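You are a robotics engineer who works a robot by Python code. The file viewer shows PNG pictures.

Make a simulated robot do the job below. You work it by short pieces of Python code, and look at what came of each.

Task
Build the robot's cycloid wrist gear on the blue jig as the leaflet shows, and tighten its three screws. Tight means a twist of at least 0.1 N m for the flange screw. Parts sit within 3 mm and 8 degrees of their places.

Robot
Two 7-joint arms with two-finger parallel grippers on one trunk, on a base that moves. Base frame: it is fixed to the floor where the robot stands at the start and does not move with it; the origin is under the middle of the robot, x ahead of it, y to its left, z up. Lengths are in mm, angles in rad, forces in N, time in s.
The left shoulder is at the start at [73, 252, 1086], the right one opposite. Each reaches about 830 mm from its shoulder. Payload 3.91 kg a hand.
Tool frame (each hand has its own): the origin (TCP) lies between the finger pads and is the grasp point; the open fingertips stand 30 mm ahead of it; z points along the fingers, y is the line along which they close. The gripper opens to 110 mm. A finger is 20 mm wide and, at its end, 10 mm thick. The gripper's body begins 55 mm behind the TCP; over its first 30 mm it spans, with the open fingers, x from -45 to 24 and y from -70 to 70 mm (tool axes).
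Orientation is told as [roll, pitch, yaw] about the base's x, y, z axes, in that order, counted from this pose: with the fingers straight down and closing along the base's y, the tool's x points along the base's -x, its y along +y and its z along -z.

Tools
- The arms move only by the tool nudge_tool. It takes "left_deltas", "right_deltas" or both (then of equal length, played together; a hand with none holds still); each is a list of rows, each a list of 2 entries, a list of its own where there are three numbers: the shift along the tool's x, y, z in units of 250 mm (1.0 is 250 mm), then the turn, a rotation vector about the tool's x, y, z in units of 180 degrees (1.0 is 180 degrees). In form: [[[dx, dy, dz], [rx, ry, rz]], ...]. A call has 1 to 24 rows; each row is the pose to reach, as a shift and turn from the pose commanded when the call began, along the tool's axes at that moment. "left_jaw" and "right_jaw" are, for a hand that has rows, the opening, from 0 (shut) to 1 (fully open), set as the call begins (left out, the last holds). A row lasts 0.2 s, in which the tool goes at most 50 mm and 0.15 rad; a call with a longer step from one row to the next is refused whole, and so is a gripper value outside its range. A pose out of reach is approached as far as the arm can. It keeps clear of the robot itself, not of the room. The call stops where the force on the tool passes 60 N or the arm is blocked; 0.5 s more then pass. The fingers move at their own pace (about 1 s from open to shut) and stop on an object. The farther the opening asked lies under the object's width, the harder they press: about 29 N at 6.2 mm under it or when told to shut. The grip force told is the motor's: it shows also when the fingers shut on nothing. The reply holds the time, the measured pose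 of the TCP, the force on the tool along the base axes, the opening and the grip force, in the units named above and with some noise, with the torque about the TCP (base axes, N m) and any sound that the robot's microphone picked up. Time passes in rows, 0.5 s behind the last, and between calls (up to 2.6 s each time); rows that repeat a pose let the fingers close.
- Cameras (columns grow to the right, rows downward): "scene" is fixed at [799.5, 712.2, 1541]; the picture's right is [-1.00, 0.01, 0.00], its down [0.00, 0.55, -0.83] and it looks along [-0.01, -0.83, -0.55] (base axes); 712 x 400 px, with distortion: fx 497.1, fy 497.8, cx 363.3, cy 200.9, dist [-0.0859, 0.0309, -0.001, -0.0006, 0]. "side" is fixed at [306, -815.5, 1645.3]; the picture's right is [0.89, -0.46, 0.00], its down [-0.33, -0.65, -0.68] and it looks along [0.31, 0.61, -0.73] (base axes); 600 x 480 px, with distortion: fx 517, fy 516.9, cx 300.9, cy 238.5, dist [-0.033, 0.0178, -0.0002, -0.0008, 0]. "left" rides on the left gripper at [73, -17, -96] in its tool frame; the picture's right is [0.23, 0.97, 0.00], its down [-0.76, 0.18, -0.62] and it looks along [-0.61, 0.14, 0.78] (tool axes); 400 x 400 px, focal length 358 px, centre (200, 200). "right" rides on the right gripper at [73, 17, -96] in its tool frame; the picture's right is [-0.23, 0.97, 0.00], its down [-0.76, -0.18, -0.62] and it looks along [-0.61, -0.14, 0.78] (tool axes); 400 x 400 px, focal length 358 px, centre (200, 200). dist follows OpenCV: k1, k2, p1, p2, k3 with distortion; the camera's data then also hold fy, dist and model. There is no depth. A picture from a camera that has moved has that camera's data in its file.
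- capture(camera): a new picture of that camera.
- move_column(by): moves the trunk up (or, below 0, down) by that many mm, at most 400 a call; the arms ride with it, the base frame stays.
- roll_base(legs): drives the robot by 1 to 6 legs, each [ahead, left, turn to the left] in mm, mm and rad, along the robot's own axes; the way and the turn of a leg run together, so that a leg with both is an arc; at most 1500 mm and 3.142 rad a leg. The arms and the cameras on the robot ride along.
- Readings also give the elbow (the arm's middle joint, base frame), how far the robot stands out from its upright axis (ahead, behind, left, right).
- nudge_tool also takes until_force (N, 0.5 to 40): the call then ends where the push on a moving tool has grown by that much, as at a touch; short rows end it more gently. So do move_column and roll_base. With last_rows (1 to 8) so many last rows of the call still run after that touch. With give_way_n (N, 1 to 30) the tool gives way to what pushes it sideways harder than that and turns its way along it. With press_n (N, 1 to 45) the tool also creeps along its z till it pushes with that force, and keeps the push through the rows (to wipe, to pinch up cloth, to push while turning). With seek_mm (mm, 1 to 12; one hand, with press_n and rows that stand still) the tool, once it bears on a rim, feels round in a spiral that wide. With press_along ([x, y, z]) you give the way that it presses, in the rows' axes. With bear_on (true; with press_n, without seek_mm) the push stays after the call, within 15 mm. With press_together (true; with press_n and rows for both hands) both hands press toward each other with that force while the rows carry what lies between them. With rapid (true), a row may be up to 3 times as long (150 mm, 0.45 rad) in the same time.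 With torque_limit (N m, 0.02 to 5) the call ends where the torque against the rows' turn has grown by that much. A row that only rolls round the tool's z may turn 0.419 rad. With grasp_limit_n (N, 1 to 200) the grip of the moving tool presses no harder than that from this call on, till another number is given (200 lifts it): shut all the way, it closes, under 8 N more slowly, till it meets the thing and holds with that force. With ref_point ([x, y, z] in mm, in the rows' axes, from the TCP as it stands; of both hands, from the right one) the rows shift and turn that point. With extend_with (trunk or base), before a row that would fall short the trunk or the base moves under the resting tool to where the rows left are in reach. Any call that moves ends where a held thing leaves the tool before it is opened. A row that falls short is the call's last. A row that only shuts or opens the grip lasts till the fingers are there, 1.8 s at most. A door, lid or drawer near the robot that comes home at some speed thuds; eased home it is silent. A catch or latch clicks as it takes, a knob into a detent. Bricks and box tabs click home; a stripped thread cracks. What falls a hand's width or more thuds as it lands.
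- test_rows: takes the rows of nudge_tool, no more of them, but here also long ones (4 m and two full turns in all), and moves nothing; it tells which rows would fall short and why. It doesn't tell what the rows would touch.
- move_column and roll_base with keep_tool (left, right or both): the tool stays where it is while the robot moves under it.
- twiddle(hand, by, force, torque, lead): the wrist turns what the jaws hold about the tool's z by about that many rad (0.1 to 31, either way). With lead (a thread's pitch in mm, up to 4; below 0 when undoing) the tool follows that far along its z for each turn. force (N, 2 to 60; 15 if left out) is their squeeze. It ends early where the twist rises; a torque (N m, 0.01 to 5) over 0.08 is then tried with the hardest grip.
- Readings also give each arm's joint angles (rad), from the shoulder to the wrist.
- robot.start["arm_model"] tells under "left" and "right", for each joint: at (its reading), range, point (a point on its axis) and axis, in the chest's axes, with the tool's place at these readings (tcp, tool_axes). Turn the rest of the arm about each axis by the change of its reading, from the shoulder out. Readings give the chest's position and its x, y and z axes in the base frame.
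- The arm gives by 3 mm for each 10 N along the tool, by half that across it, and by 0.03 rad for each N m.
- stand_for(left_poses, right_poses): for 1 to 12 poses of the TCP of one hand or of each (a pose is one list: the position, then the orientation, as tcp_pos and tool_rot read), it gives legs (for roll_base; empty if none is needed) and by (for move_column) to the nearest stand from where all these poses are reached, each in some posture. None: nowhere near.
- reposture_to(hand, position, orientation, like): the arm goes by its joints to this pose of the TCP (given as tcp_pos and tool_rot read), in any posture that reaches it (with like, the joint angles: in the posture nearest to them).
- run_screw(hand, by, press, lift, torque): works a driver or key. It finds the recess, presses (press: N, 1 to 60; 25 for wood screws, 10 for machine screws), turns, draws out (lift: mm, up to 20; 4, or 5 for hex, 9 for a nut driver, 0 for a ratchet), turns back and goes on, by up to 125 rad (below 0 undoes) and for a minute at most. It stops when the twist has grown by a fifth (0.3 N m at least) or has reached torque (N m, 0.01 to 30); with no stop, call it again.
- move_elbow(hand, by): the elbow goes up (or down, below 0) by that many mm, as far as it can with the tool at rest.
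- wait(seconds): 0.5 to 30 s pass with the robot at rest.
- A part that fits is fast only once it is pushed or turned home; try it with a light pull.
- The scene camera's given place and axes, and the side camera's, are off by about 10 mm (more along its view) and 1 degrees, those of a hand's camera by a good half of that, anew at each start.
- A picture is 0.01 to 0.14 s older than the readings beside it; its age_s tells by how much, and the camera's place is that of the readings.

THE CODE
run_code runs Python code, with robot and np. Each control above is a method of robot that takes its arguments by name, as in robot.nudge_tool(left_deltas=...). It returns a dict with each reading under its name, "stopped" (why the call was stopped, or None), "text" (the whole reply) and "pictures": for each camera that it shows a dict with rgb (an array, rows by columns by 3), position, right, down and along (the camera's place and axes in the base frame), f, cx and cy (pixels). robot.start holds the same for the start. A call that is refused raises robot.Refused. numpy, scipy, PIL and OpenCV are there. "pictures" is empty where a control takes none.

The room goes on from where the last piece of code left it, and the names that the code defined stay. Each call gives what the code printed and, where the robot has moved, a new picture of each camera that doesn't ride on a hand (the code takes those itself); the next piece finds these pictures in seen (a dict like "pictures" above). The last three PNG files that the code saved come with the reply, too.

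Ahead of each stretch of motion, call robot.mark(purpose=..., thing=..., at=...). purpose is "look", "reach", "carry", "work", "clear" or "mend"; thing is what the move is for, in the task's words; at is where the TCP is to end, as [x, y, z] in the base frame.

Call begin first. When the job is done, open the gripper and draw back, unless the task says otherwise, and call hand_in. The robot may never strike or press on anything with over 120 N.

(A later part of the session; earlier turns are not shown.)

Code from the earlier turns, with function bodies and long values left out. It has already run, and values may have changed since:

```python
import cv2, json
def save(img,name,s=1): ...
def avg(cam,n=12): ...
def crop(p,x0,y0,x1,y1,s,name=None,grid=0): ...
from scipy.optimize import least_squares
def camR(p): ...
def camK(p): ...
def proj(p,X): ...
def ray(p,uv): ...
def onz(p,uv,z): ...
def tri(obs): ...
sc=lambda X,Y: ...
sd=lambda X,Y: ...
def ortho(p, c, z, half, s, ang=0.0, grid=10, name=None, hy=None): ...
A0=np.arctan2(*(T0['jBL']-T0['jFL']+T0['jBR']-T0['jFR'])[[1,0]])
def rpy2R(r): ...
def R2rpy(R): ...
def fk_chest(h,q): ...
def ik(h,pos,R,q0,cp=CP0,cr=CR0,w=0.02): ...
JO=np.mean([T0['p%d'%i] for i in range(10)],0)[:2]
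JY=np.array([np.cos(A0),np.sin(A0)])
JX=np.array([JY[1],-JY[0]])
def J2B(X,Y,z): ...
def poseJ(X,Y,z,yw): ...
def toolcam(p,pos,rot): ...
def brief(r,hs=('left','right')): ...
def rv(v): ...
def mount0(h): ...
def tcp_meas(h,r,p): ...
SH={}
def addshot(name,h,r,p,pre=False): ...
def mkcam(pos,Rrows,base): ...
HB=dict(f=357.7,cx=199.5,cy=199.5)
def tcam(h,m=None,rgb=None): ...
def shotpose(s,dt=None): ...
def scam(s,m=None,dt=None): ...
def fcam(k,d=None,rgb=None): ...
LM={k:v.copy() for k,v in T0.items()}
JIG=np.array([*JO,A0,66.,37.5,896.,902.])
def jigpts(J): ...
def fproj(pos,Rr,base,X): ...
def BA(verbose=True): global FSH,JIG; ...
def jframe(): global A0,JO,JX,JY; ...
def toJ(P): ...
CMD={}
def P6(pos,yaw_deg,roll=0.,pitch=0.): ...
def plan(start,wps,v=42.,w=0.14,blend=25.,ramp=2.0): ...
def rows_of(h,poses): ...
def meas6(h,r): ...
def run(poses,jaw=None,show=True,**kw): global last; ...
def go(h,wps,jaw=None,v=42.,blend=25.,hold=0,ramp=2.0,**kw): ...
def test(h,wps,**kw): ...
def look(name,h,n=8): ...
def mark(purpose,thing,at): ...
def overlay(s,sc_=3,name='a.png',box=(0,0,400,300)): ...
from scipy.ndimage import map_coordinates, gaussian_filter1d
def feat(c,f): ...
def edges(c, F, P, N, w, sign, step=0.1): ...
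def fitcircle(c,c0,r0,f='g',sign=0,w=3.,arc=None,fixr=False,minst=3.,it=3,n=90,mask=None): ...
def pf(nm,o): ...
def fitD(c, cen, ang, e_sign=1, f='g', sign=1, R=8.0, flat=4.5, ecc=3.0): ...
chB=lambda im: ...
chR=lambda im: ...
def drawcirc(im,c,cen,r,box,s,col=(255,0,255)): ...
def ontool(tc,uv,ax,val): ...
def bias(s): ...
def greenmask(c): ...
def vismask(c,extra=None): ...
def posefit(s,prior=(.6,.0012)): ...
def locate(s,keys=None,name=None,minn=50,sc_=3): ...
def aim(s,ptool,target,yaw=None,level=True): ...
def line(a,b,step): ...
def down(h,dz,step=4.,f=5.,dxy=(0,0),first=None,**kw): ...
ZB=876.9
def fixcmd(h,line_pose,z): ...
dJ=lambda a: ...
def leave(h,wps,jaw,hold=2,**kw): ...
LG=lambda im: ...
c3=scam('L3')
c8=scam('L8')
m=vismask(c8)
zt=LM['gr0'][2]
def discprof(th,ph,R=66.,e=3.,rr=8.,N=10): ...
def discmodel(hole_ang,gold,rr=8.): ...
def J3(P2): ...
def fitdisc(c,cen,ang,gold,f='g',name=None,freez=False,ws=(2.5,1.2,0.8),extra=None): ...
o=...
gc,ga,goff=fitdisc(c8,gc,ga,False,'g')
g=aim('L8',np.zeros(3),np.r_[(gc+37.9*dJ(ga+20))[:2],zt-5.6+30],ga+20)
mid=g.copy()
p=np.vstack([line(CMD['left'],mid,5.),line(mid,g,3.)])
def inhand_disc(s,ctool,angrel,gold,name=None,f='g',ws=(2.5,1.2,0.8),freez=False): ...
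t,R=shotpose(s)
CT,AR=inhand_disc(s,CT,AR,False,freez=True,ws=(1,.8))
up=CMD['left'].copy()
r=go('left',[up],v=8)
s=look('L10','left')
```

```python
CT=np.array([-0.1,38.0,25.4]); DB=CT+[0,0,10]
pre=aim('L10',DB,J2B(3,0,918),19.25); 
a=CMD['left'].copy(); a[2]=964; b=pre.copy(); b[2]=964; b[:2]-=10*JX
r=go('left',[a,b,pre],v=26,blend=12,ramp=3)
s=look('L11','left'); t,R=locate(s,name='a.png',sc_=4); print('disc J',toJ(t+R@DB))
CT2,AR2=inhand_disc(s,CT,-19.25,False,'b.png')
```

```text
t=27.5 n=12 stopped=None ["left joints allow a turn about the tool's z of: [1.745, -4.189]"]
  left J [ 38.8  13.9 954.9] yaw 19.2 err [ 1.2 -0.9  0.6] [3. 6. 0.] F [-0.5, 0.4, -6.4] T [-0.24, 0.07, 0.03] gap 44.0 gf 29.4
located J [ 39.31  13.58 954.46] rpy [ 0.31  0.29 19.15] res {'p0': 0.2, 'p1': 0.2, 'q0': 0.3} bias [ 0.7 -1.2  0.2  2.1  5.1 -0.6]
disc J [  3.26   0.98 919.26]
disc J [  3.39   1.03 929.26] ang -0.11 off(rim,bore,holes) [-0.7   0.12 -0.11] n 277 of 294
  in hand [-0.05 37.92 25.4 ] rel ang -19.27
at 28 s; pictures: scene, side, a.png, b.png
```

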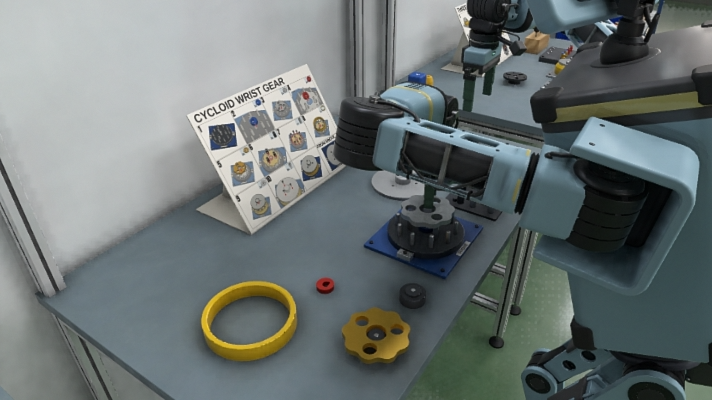

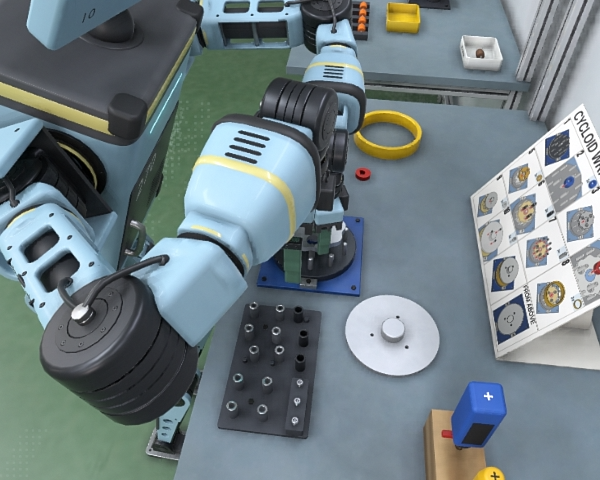

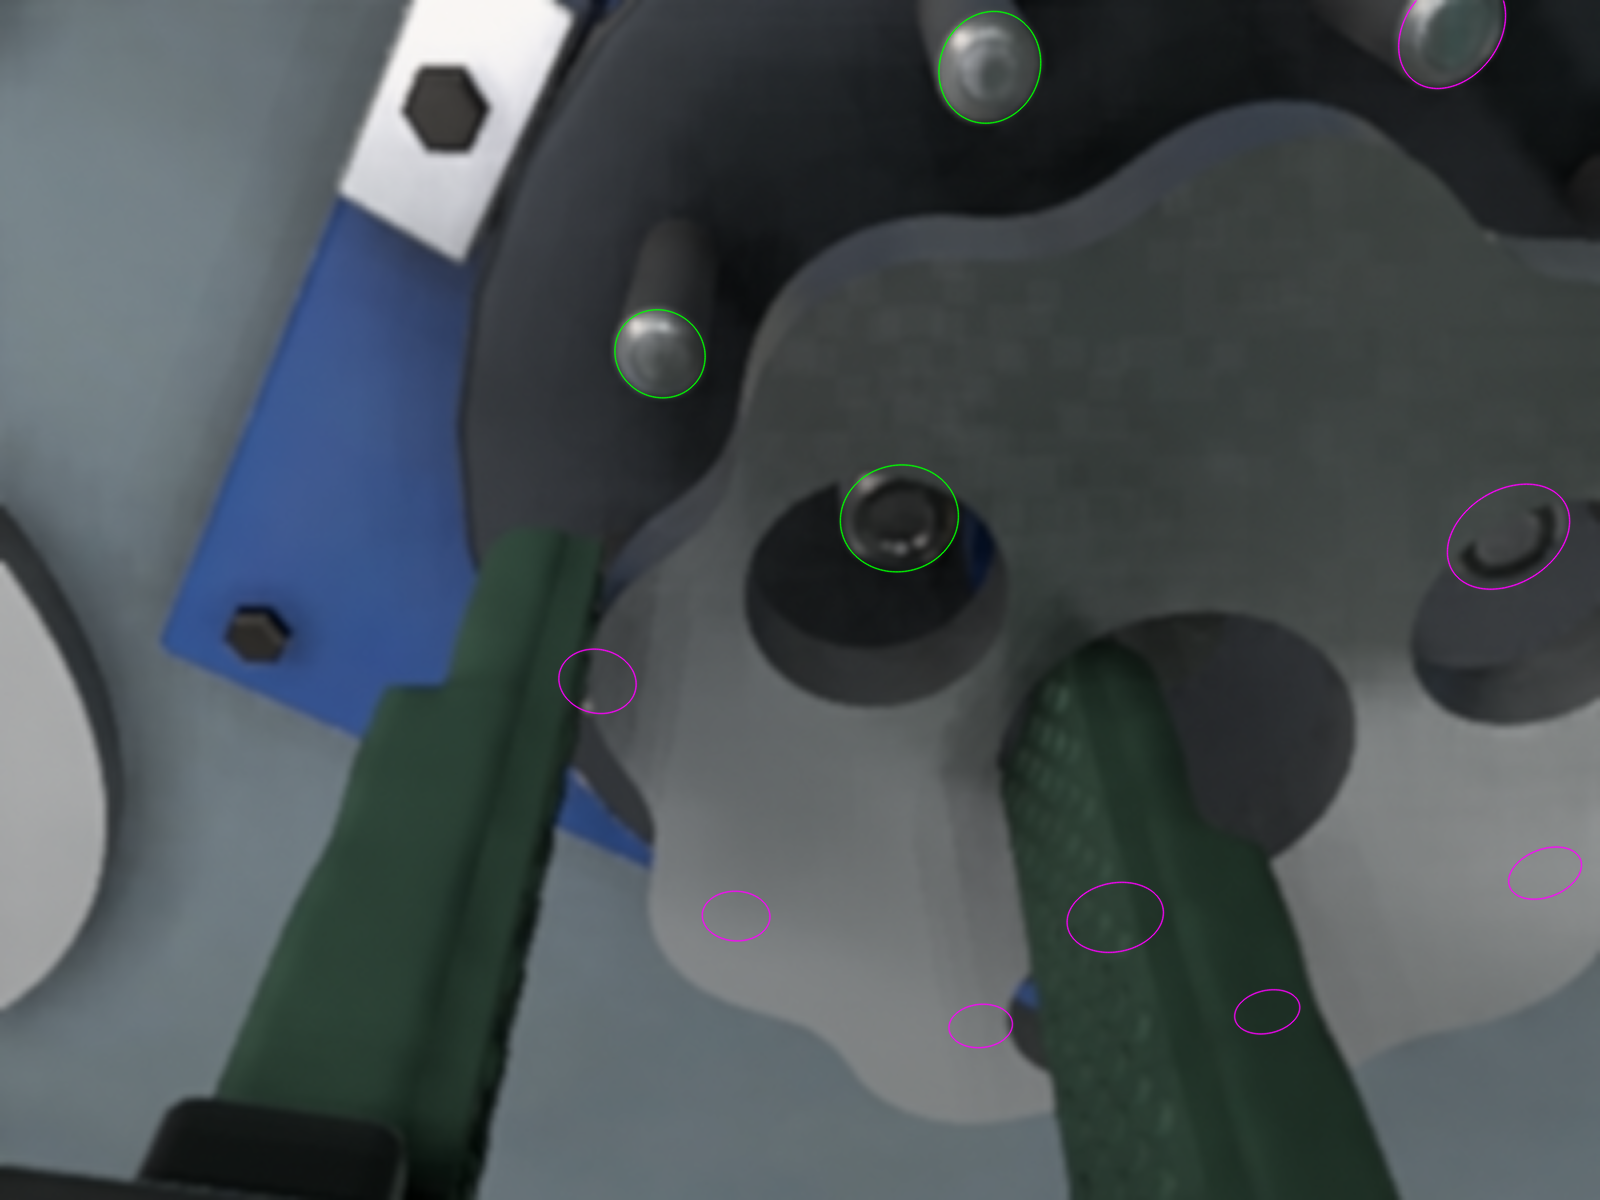

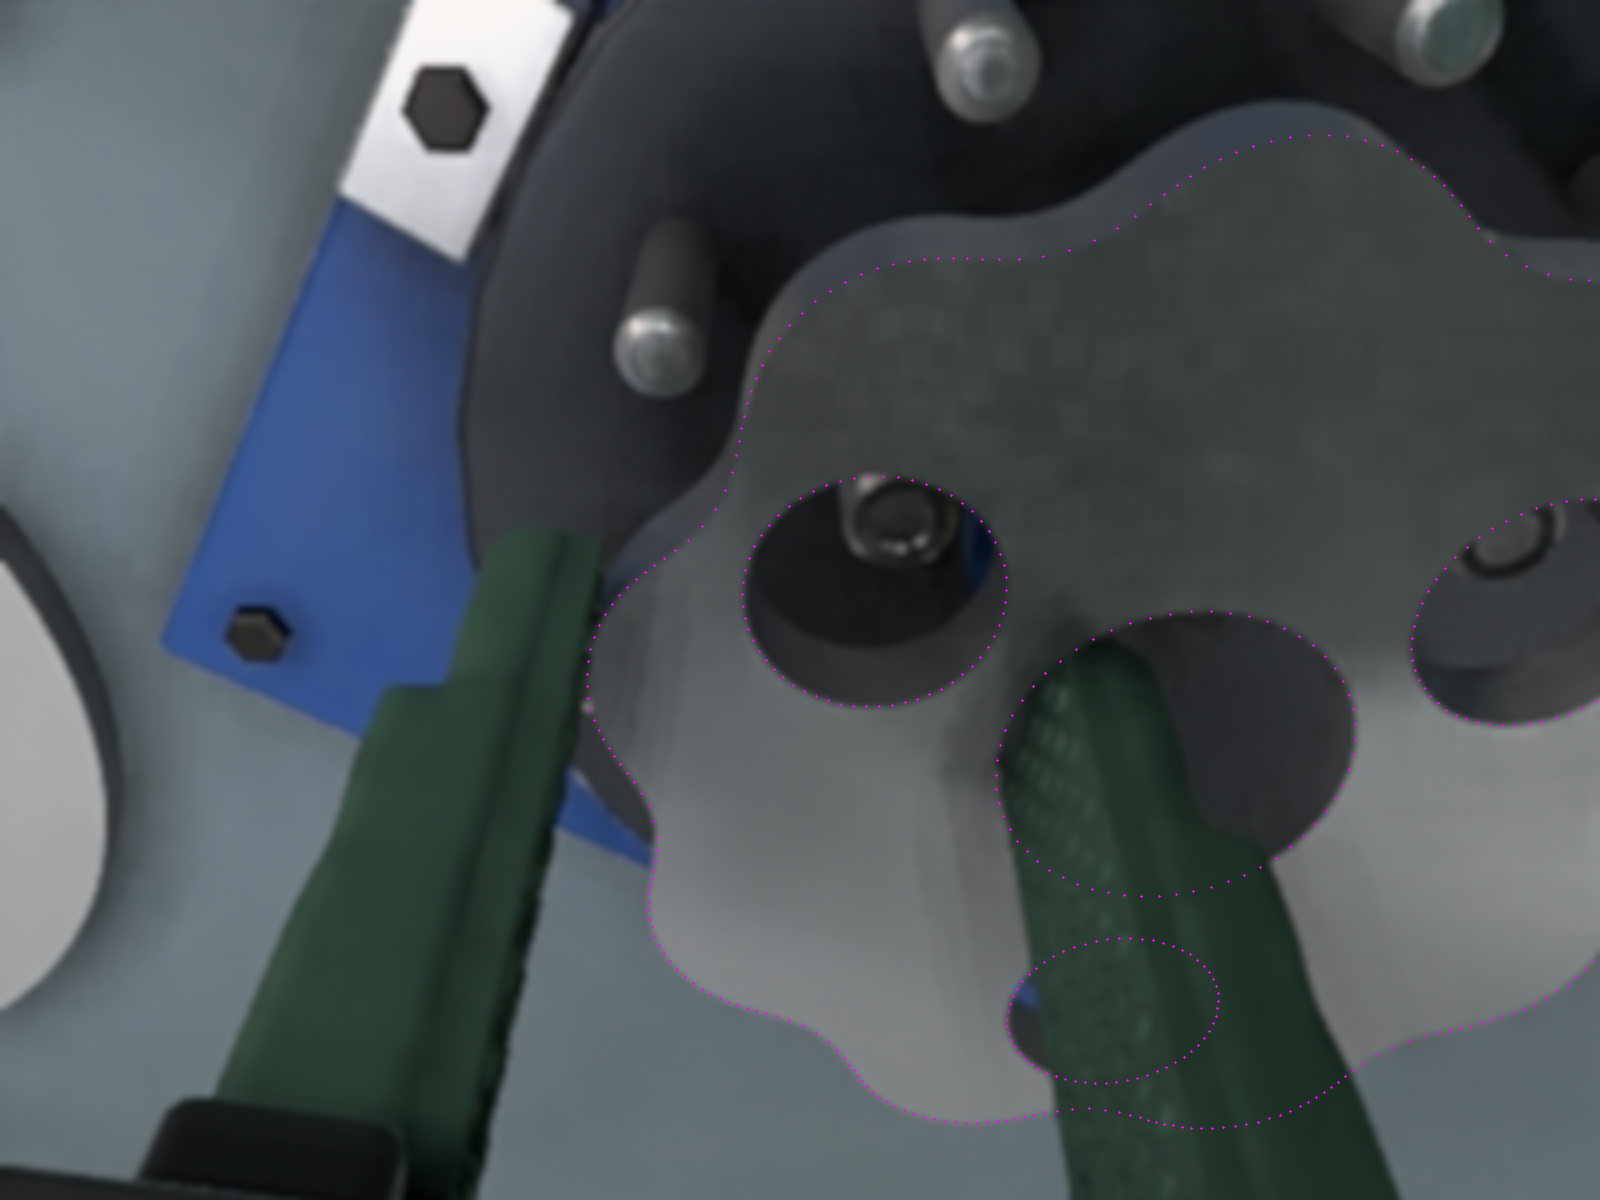

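```python
def guarded(h,poses,f=4.,**kw):
    """run rows with a force stop; on a stop put CMD on the path at the measured height"""
    start=CMD[h].copy(); poses=np.array(poses); r=run({h:poses},until_force=f,**kw)
    if r['stopped']:
        allp=np.vstack([start,poses]); z=r[h+'_tcp_pos'][2]; zs=allp[:,2]
        CMD[h]=np.array([np.interp(-z,-zs,allp[:,j]) for j in range(6)])
    return r
CT=np.array([-0.05,37.95,25.4]); DB=CT+[0,0,10]
SH['L11']['obs'].pop('q0'); SH['L11']['obs']['jBR']=np.array([257/4-.5,636/4-.5]); print(posefit(SH['L11']))
p1=aim('L11',DB,J2B(3,0,914.5),19.27); p2=aim('L11',DB,J2B(3,0,889.5),19.27)
r=guarded('left',np.vstack([line(CMD['left'],p1,3),line(p1,p2,4.5)]),f=4)
s=look('L12','left'); t,R=locate(s,name='a.png',sc_=4); print('disc J',toJ(t+R@DB))
CT2,AR2=inhand_disc(s,CT,-19.25,False)
```

```text
{'p0': 0.5, 'p1': 0.1, 'jBR': 0.5}
t=29.5 n=8 stopped=None ["left joints allow a turn about the tool's z of: [1.745, -4.189]"]
  left J [ 39.1  12.1 925.3] yaw 19.0 err [ 0.3 -1.   0.2] [ 2. -0. -4.] F [0.7, 0.4, -6.9] T [-0.23, 0.05, 0.04] gap 44.0 gf 28.8
located J [ 39.95  11.48 924.63] rpy [-0.04 -0.19 19.05] res {'p0': 0.3, 'p1': 0.1, 'p8': 0.3, 'p9': 0.8, 'q0': 1.5} bias [-0.7 -1.4 -0.4  1.6  1.6 -3.3]
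disc J [  4.05  -0.75 889.21]
disc J [  3.88  -0.6  899.21] ang -0.12 off(rim,bore,holes) [-0.36  0.1  -0.1 ] n 237 of 303
  in hand [-0.27 38.06 25.4 ] rel ang -19.18
at 30 s; pictures: scene, side, a.png
```

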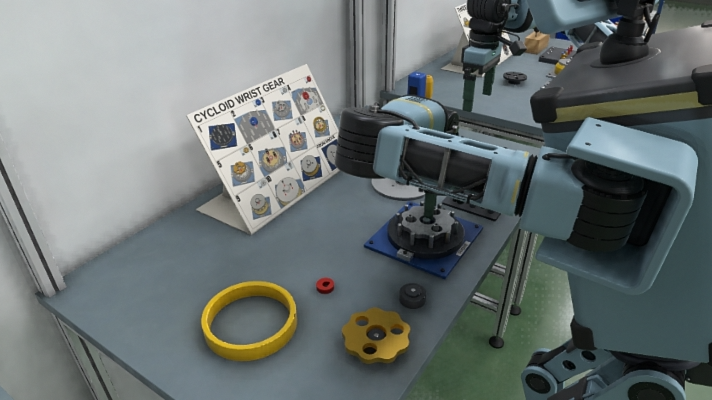

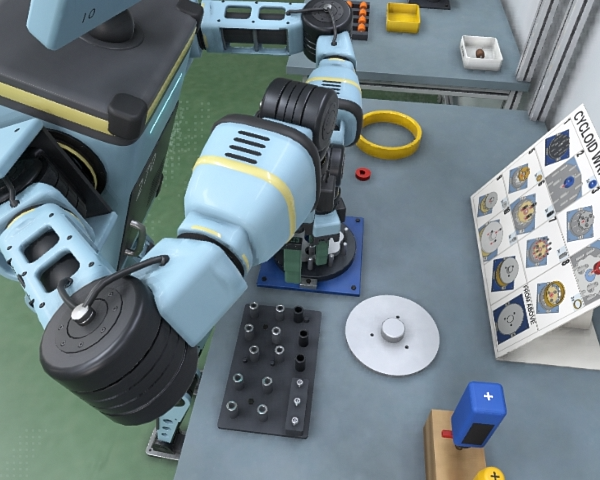

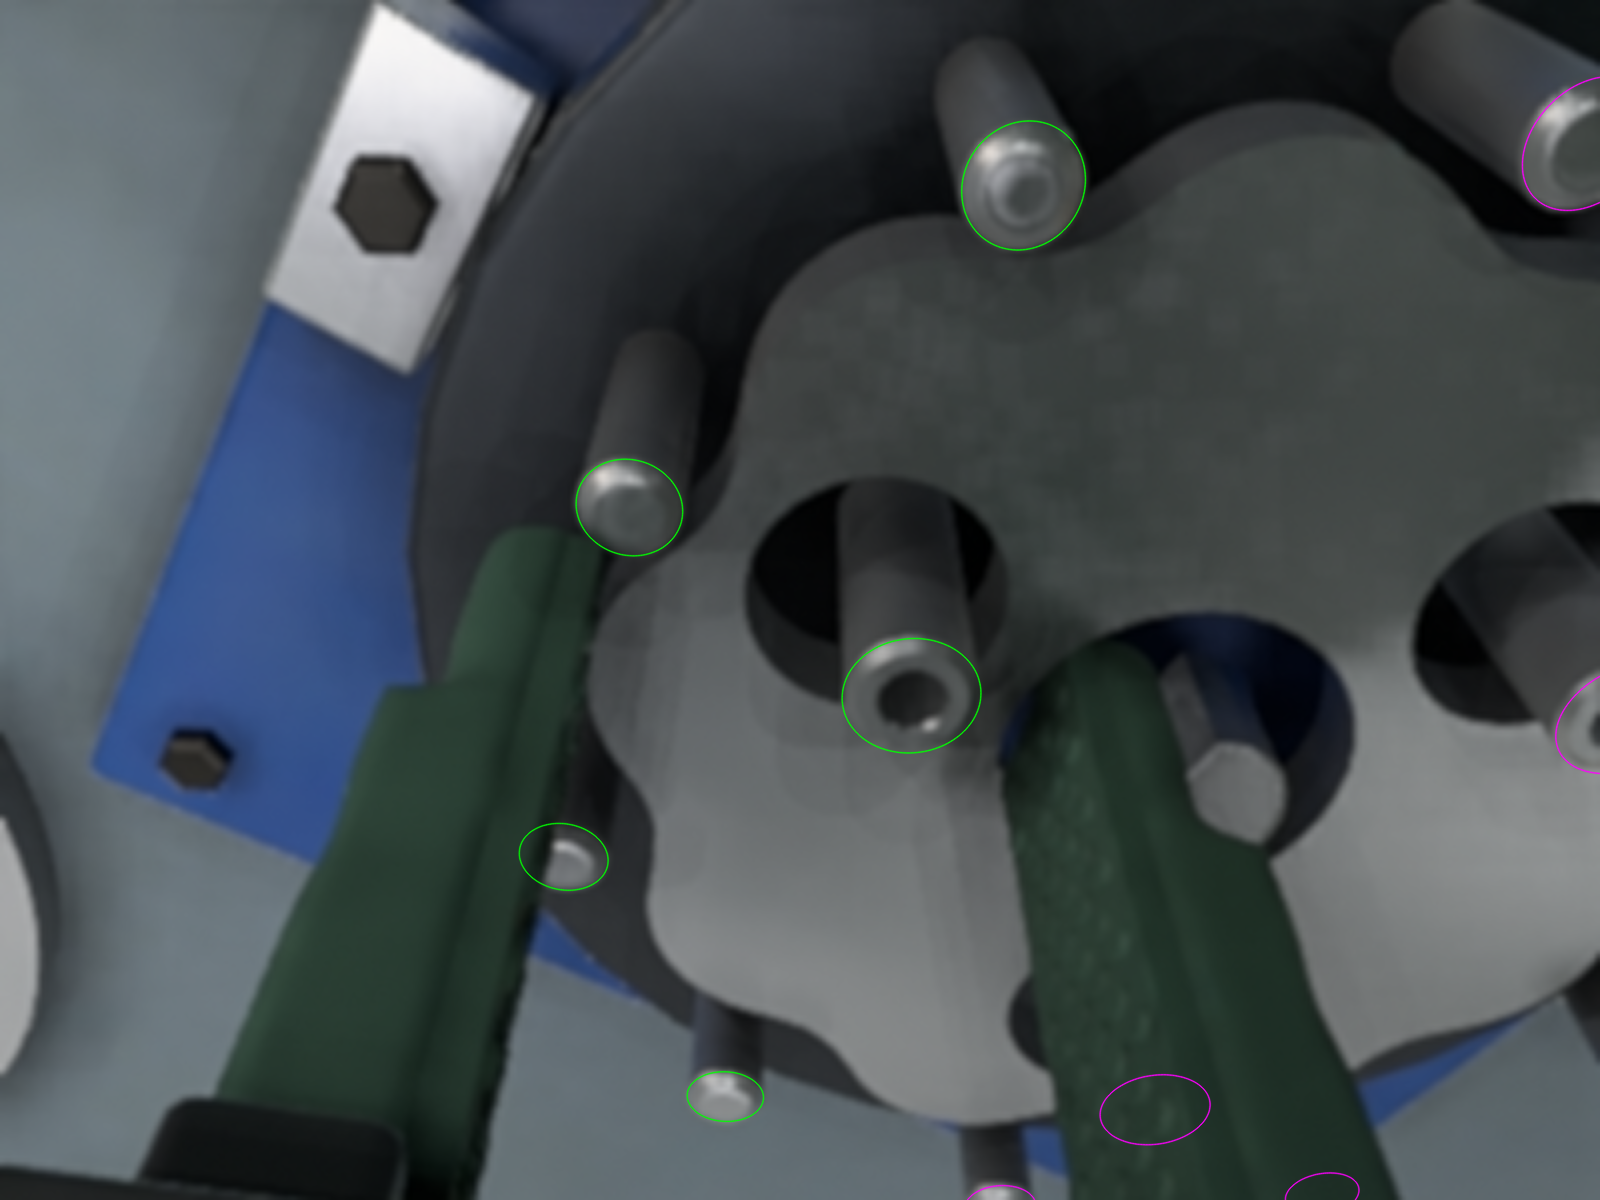

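```python
def circ_s(c,r,n=40,a0=0,a1=360):
    a=np.radians(np.linspace(a0,a1,n,endpoint=(a1-a0)<360)); U=J3(np.c_[np.cos(a),np.sin(a)]); return np.asarray(c)+r*U, J3(np.c_[-np.sin(a),np.cos(a)])
def sil_s(cam,c,r,z0,z1,n=8):
    d=np.asarray(c)[:2]-cam['position'][:2]; L=np.linalg.norm(d)
    if L<r*2: return np.zeros((0,3)),np.zeros((0,3))
    d/=L; p=np.array([-d[1],d[0]]); P=[]
    for sg in(-1,1):
        xy=np.asarray(c)[:2]-d*r*r/L+sg*p*r*np.sqrt(1-(r/L)**2); P.append(np.c_[np.tile(xy,(n,1)),np.linspace(z0,z1,n)])
    P=np.vstack(P); return P,np.tile([0,0,1.],(len(P),1))
def occluded(cam,P,occ):
    o=cam['position']; D=P-o; out=np.zeros(len(P),bool)
    for (cx,cy,r,z0,z1) in occ:
        ta=np.clip((z1-o[2])/D[:,2],0,1); tb=np.clip((z0-o[2])/D[:,2],0,1)
        w=np.array([cx,cy])-o[:2]; tt=np.clip((D[:,:2]@w)/np.maximum((D[:,:2]**2).sum(1),1e-9),ta,tb)
        out|=(np.linalg.norm(D[:,:2]*tt[:,None]-w,axis=1)<r)&(tb>ta)
    return out
GEO=dict(rp=4.5,rq=6.1,rb=85.8,zb=876.6,rh=3.0,zh=0.4)
STATE=dict(zlow=ZB,rollers=set(),bushes=set())
def jig_model(cam,extra_occ=()):
    items=[]; solids={}
    for k in ['p%d'%i for i in range(10)]+['q0','q1','q2']:
        c=LM[k]; r=GEO['rp'] if k[0]=='p' else GEO['rq']
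        if k in STATE['rollers']: solids[k]=(c[0],c[1],8.5,ZB,STATE['zroll'])
        elif k in STATE['bushes']: solids[k]=(c[0],c[1],9.5,ZB,c[2]+1)
        else: solids[k]=(c[0],c[1],r+.6,ZB,c[2]+1)
    solids['sh']=(JO[0],JO[1],8.5,ZB,903.5)
    for k in solids:
        if k=='sh': continue
        c=LM[k]; r=GEO['rp'] if k[0]=='p' else GEO['rq']; occ=[v for j,v in solids.items() if j!=k]+list(extra_occ); parts=[]
        if k[0]=='q': parts.append(('hole',)+circ_s(c+[0,0,GEO['zh']],GEO['rh'],24))
        if k not in STATE['rollers'] and k not in STATE['bushes']:
            parts+=[('rim',)+circ_s(c,r,24),('sil',)+sil_s(cam,c,r,(ZB if k[0]=='p' else STATE['zlow'])+5,c[2]-2,10)]
        for nm,P,T in parts:
            if len(P): ok=~occluded(cam,P,occ); items.append((k[0]+nm,k,P[ok],T[ok]))
    P,T=circ_s(np.r_[JO,GEO['zb']],GEO['rb'],120); ok=~occluded(cam,P,list(solids.values())+list(extra_occ)); items.append(('base','base',P[ok],T[ok]))
    return items
def edge2d(c,F,P,T,w,G,minst=2.):
    uv=proj(c,P); tv=proj(c,P+T*.05)-uv; tv/=np.linalg.norm(tv,axis=1,keepdims=True)+1e-12; n=np.c_[-tv[:,1],tv[:,0]]
    ts=np.arange(-w-1.5,w+1.51,0.2); X=uv[:,None]+ts[None,:,None]*n[:,None]
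    ok=((X>1)&(X<np.array(F.shape[::-1])-2)).all((1,2))&(((P-c['position'])@c['along'])>20); Xi=np.clip(np.round(X).astype(int),0,np.array(F.shape[::-1])-1); ok&=~G[Xi[...,1],Xi[...,0]].any(1)
    v=sum(map_coordinates(F,[X[...,1]+k*tv[:,1:2],X[...,0]+k*tv[:,0:1]],order=3,mode='nearest') for k in(-.7,0,.7))/3
    g=np.abs(gaussian_filter1d(v,2.5,axis=1,order=1,mode='nearest'))/0.2
    pk=np.zeros_like(g,bool); pk[:,1:-1]=(g[:,1:-1]>=g[:,:-2])&(g[:,1:-1]>g[:,2:]); pk&=(np.abs(ts)<=w)
    sc_=np.where(pk&(g>minst),np.sqrt(g)*np.exp(-.5*(ts/(w*.7))**2),0); i=sc_.argmax(1); ar=np.arange(len(P)); ok&=sc_[ar,i]>0
    i=np.clip(i,1,len(ts)-2); den=g[ar,i-1]-2*g[ar,i]+g[ar,i+1]; d=np.where(np.abs(den)>1e-9,0.5*(g[ar,i-1]-g[ar,i+1])/np.where(np.abs(den)>1e-9,den,1),0)
    return uv+(ts[i]+np.clip(d,-1,1)*.2)[:,None]*n,n,ok,g[ar,i]
def handmask(s):
    G=cv2.dilate(greenmask(s).astype(np.uint8),np.ones((3,3),np.uint8))>0
    yy,xx=np.mgrid[:400,:400]
    G|=(yy>288+xx*0.125) if s['h']=='left' else (yy>289-xx*0.14)
    return G
def track(s,model=None,occ=(),ws=(6,3,2,1.5),name=None,prior=(.7,.0012),quiet=False,sc_=4):
    if isinstance(s,str): s=SH[s]
    model=model or jig_model; F=feat(s,'g'); G=handmask(s); tc=tcam(s['h']); mp,mR=tc['position'],camR(tc)
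    for w in ws:
        c=scam(s); oc=occ(s) if callable(occ) else occ; it=model(c,oc); P=np.vstack([i[2] for i in it]); T=np.vstack([i[3] for i in it]); ids=np.concatenate([[i[0]]*len(i[2]) for i in it]); ks=np.concatenate([[i[1]]*len(i[2]) for i in it])
        E,n,ok,st=edge2d(c,F,P,T,w,G); P,E,n,ids,ks=P[ok],E[ok],n[ok],ids[ok],ks[ok]
        def f(dt):
            t=s['t']+dt[:3]; R=rv(dt[3:])@s['R']
            return np.r_[((fproj(t+R@mp,mR@R.T,HB,P)-E)*n).sum(1),dt[:3]/prior[0],dt[3:]/prior[1]]
        def loss(z):
            rho=np.zeros((3,len(z))); a=(w*.25)**2; rho[0]=a*np.log1p(z/a); rho[1]=1/(1+z/a); rho[2]=-1/a/(1+z/a)**2
            rho[0,-6:]=z[-6:]; rho[1,-6:]=1; rho[2,-6:]=0; return rho
        sol=least_squares(f,s['dt'],loss=loss,x_scale=[1,1,1,1e-3,1e-3,1e-3]); s['dt']=sol.x
    e=sol.fun[:-6]; s['edge']=dict(P=P,E=E,n=n,ids=ids,ks=ks,e=e); t,R=shotpose(s)
    if not quiet: print('track J',toJ(t).round(2),'rpy',((R2rpy(R)-[0,0,A0])*57.296).round(2),'inl %d/%d'%((np.abs(e)<.6).sum(),len(e)),'med %.2f'%np.median(np.abs(e)),'dt',(s['dt']*[1,1,1,1e3,1e3,1e3]).round(1),'bias',(bias(s)*[1,1,1,1e3,1e3,1e3]).round(1) if 'cmd' in s else '')
    if name:
        c=scam(s); im=crop(c,0,0,400,300,sc_)
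        for uv,ee in zip((proj(c,P)+.5)*sc_,e): cv2.circle(im,(int(uv[0]),int(uv[1])),1,(0,255,0) if abs(ee)<.6 else (255,0,255),-1)
        save(im,name)
    return t,R
def held(ctool,r,th):
    def f(s):
        t,R=shotpose(s); c=t+R@ctool; return [(c[0],c[1],r,c[2]-th,c[2])]
    return f
camocc=held(np.array([.6,0,21.5]),19,10); discocc=held(CT,62,10)
for k in('L5','L6','L7'):
    track(k,occ=camocc,name='a.png' if k=='L6' else None); ed=SH[k]['edge']; print({i:(round(float(np.median(ed['e'][ed['ids']==i])),2),round(float(np.median(np.abs(ed['e'][ed['ids']==i]))),2),int((ed['ids']==i).sum())) for i in set(ed['ids'])})
for k in('L11','L12'):
    t,R=track(k,occ=discocc,name='b.png' if k=='L12' else 'c.png'); print('disc',toJ(t+R@DB))
```

```text
track J [  4.38   0.69 949.7 ] rpy [-0.18  0.09 89.93] inl 333/404 med 0.26 dt [ 0.  -1.   0.5 -0.1 -0.2 -0.6] bias [ 0.3 -1.2 -0.3 -3.2  1.6 -3.7]
{np.str_('psil'): (0.1, 0.28, 114), np.str_('base'): (0.68, 0.68, 55), np.str_('qsil'): (0.2, 0.27, 26), np.str_('prim'): (-0.07, 0.23, 161), np.str_('qrim'): (-0.03, 0.17, 24), np.str_('qhole'): (0.18, 0.18, 24)}
track J [  2.54   0.13 938.29] rpy [ 0.1  -0.27 89.56] inl 326/401 med 0.25 dt [-0.4 -0.8  0.4 -0.2 -0.2 -0.6] bias [ 0.2 -1.3  0.8 -2.  -2.9  1.9]
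{np.str_('psil'): (0.1, 0.21, 112), np.str_('base'): (0.77, 0.78, 56), np.str_('qsil'): (0.07, 0.13, 24), np.str_('prim'): (-0.1, 0.24, 161), np.str_('qrim'): (0.1, 0.2, 24), np.str_('qhole'): (0.01, 0.16, 24)}
track J [  2.58  -0.15 908.85] rpy [ 0.08 -0.29 89.52] inl 291/349 med 0.21 dt [ 0.2  0.5 -0.2 -0.1 -0.3 -1.2] bias [ 0.5  0.9 -0.6 -0.6 -0.  -1.4]
{np.str_('psil'): (0.11, 0.22, 123), np.str_('base'): (0.9, 0.98, 23), np.str_('qsil'): (-0.07, 0.09, 20), np.str_('prim'): (-0.17, 0.22, 135), np.str_('qrim'): (-0.01, 0.12, 24), np.str_('qhole'): (0.06, 0.14, 24)}
track J [ 39.32  13.5  954.55] rpy [ 0.31  0.29 19.16] inl 96/107 med 0.20 dt [-0.3 -0.4  0.4  0.   0.1 -0.1] bias [ 0.6 -1.1  0.2  2.1  5.2 -0.4]
disc [  3.33   0.86 919.36]
track J [ 40.03  11.44 924.78] rpy [-0.03 -0.19 19.04] inl 206/268 med 0.35 dt [-0.6 -0.3 -0.2  0.3  0.2 -0.3] bias [-0.7 -1.5 -0.3  1.8  1.4 -3.5]
disc [  4.11  -0.77 889.36]
at 30 s; pictures: a.png, c.png, b.png
```

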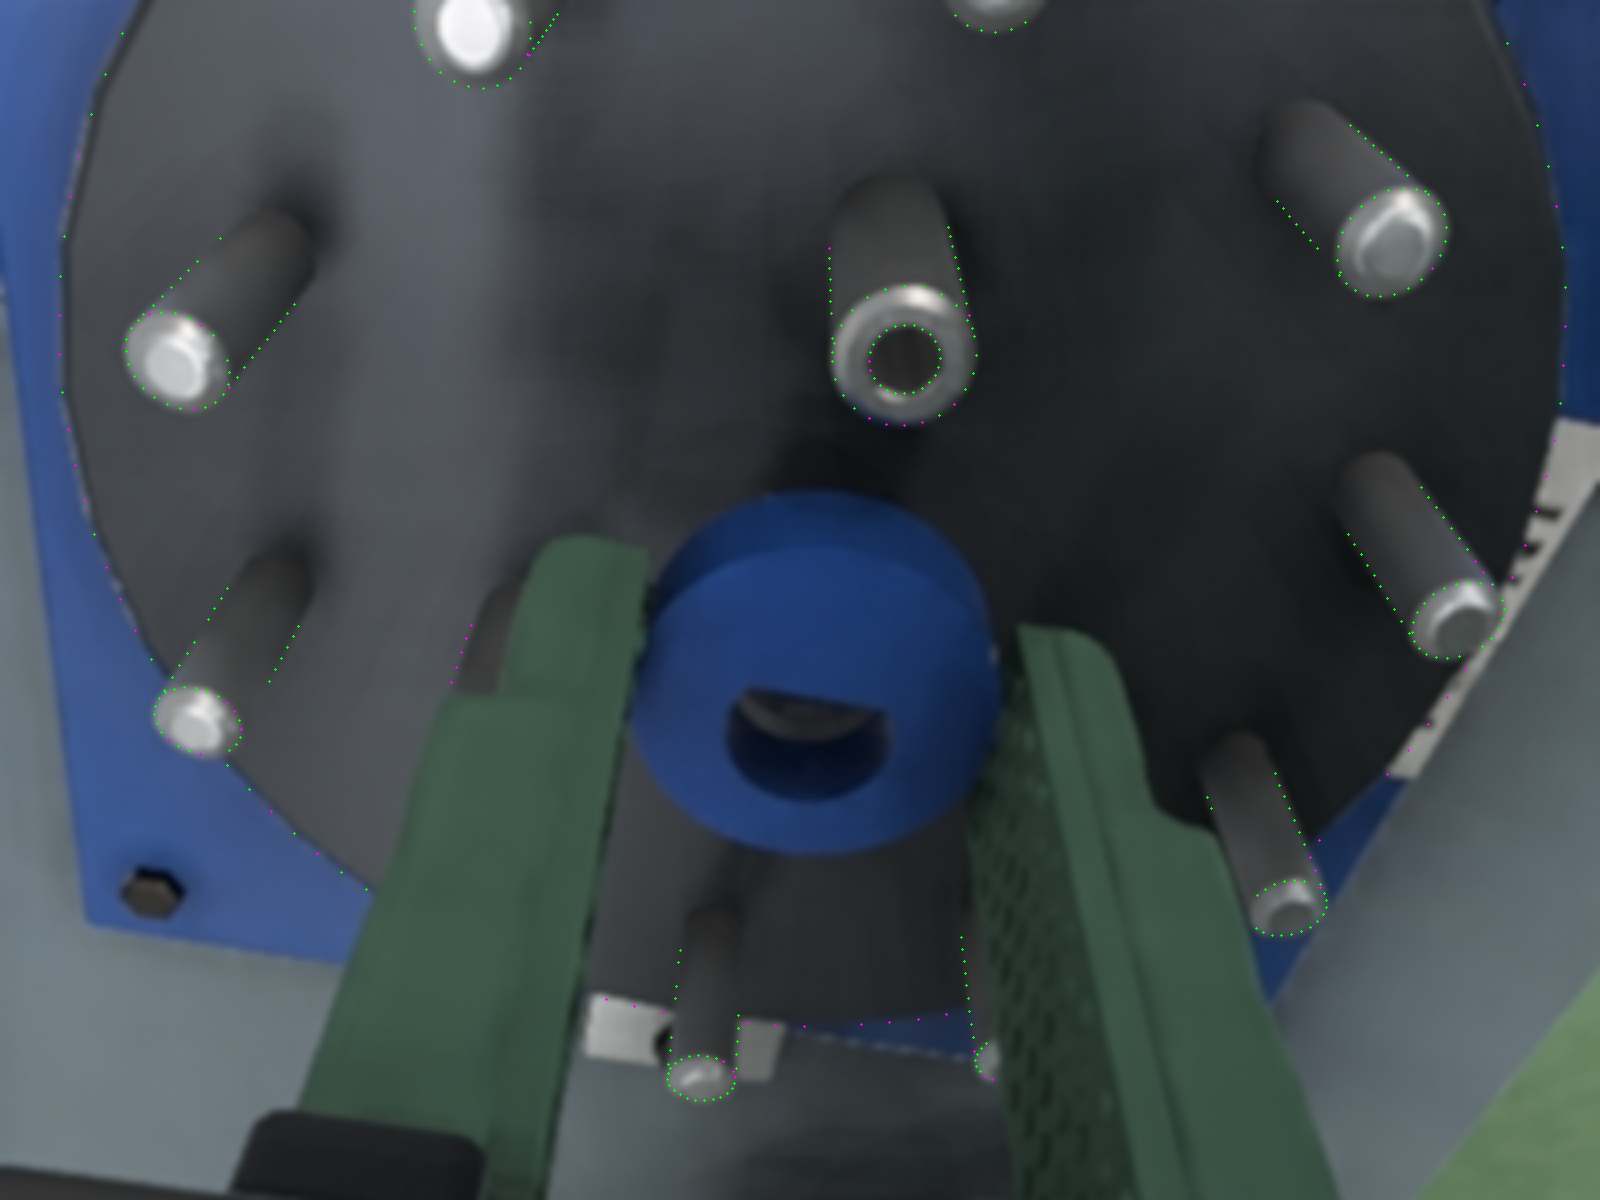

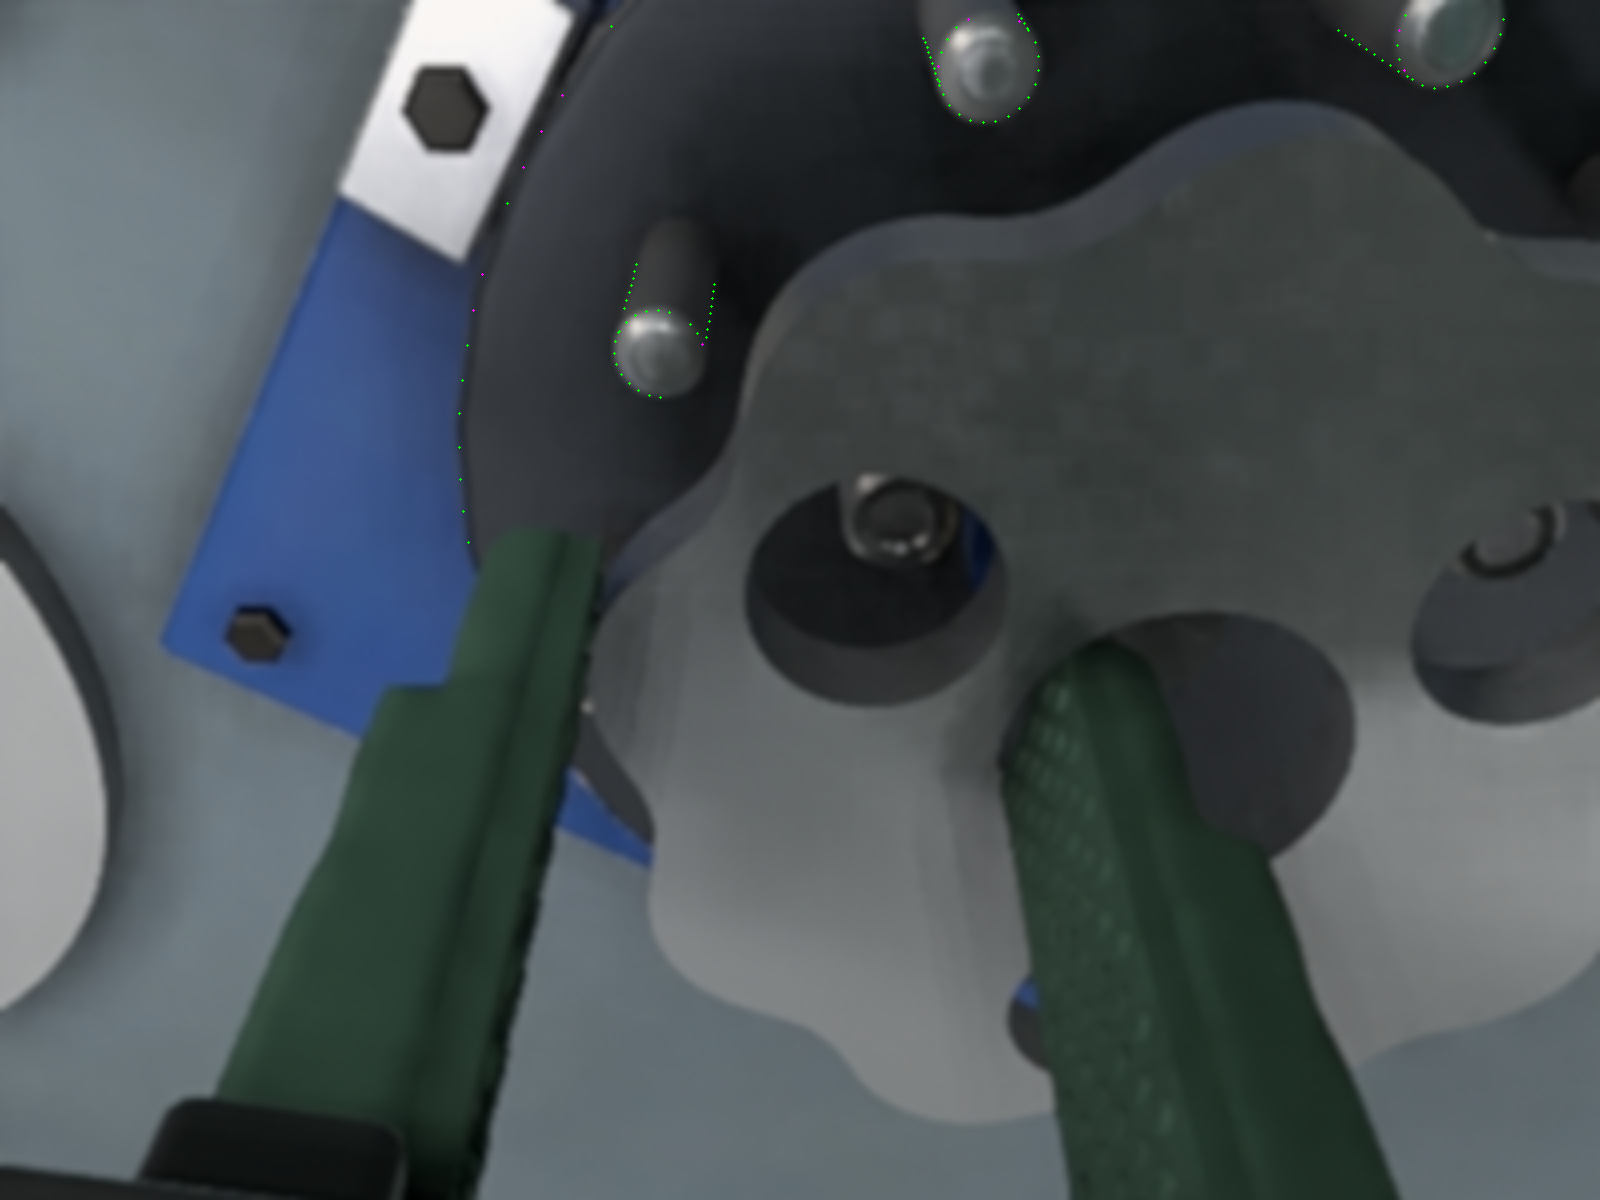

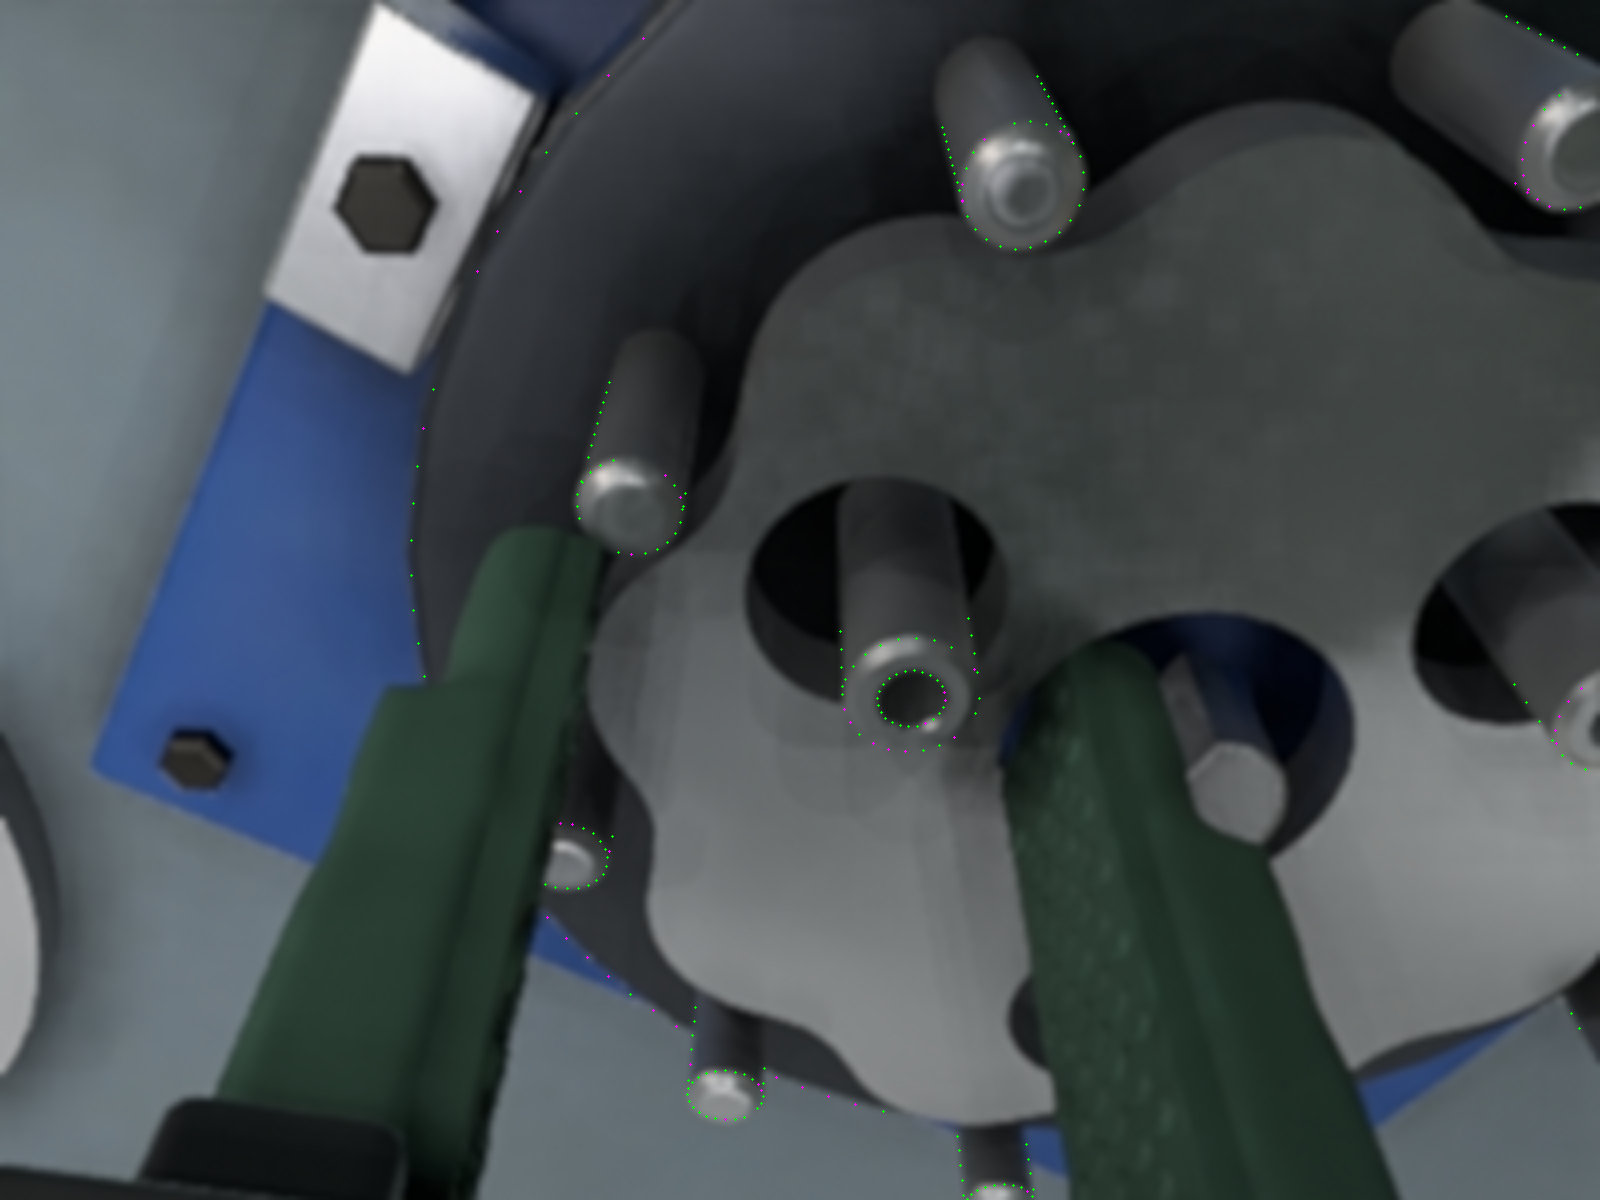

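```python
GEO['rb']=85.4
t,R=track('L12',occ=discocc); d=toJ(t+R@DB); print(d)
p=CMD['left'].copy(); p[:2]+=(3.0-d[0])*JX+(0-d[1])*JY; p[2]-=1.0; p[5]+=np.radians(.12)
r=run({'left':[p]})
s=look('L13','left'); t,R=track(s,occ=discocc); print('disc J',toJ(t+R@DB)); CT2,AR2=inhand_disc(s,CT,-19.25,False)
```

```text
track J [ 40.03  11.43 924.79] rpy [-0.03 -0.19 19.04] inl 204/269 med 0.37 dt [-0.6 -0.3 -0.2  0.3  0.2 -0.3] bias [-0.7 -1.5 -0.3  1.8  1.5 -3.5]
[  4.12  -0.78 889.37]
t=30.1 n=1 stopped=None ["left joints allow a turn about the tool's z of: [1.745, -4.189]"]
  left J [ 39.1  13.  923.1] yaw 19.0 err [-0.2 -2.  -1. ] [ 2. -0. -6.] F [-0.2, -0.6, -7.2] T [-0.28, 0.02, -0.01] gap 44.0 gf 29.0
track J [ 38.73  13.   923.61] rpy [-0.02 -0.23 19.06] inl 192/259 med 0.37 dt [-0.3  0.3  0.7  0.2  0.2 -0.1] bias [ 0.  -1.7 -0.4  1.9  0.8 -5.1]
disc J [  2.81   0.79 888.2 ]
disc J [  2.76   0.86 898.2 ] ang -0.03 off(rim,bore,holes) [-0.44  0.17 -0.07] n 243 of 305
  in hand [-0.18 37.97 25.4 ] rel ang -19.09
at 30 s; pictures: scene, side
```

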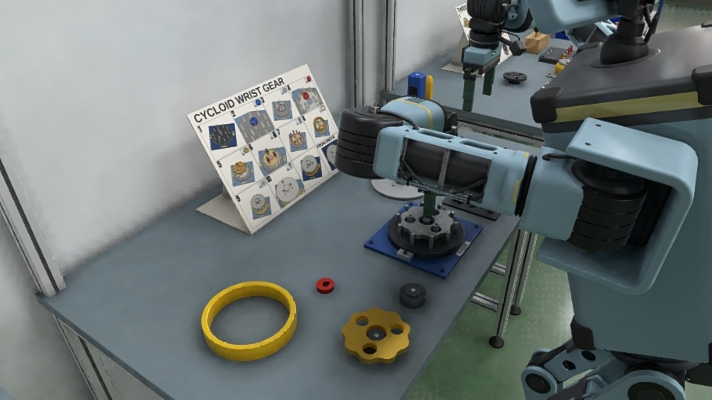

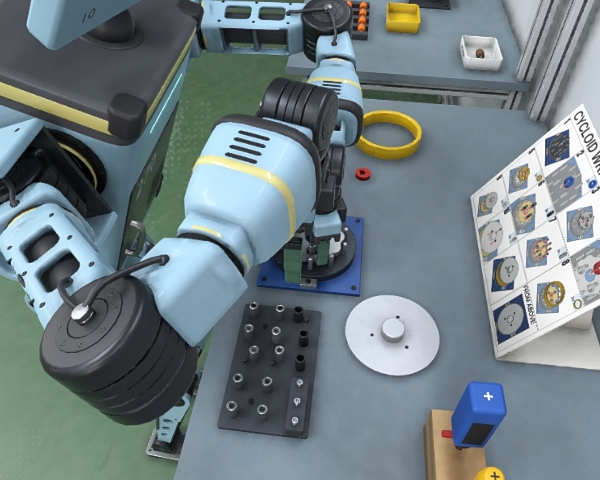

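```python
a=CMD['left'].copy(); a[:2]+=0.1*JX-0.45*JY; b=a.copy(); b[2]-=6.0
r=guarded('left',np.vstack([[a],line(a,b,1.0)]),f=5)
s=look('L14','left'); t,R=track(s,occ=discocc,name='a.png'); print('disc J',toJ(t+R@DB)); CT2,AR2=inhand_disc(s,CT,-19.25,False)
```

```text
t=31.4 n=7 stopped=stopped in row 4 (left hand): the force on the tool changed by as much as was asked; the commanded pose now lies on the row's line, as far along as the tool got ["left joints allow a turn about the tool's z of: [1.745, -4.189]", "stopped in row 4 (left hand): the force on the tool changed by as much as was asked; the commanded pose now lies on the row's line, as far along as the tool got"]
  left J [ 38.7  12.9 922.8] yaw 19.0 err [ 0.3 -1.8  4.7] [ 2. -0. -6.] F [-0.4, 0.4, -6.0] T [-0.15, 0.08, 0.0] gap 44.0 gf 28.8
track J [ 38.28  12.87 923.24] rpy [ 0.01 -0.23 19.06] inl 200/260 med 0.33 dt [-0.3  0.3  0.6  0.3  0.2 -0.2] bias [ 0.6 -1.5  0.4  2.5  0.9 -5.2]
disc J [  2.34   0.66 887.85]
disc J [  2.28   0.77 897.85] ang -0.15 off(rim,bore,holes) [-0.44  0.13 -0.05] n 248 of 300
  in hand [-0.22 37.98 25.4 ] rel ang -19.20
at 31 s; pictures: scene, side, a.png
```

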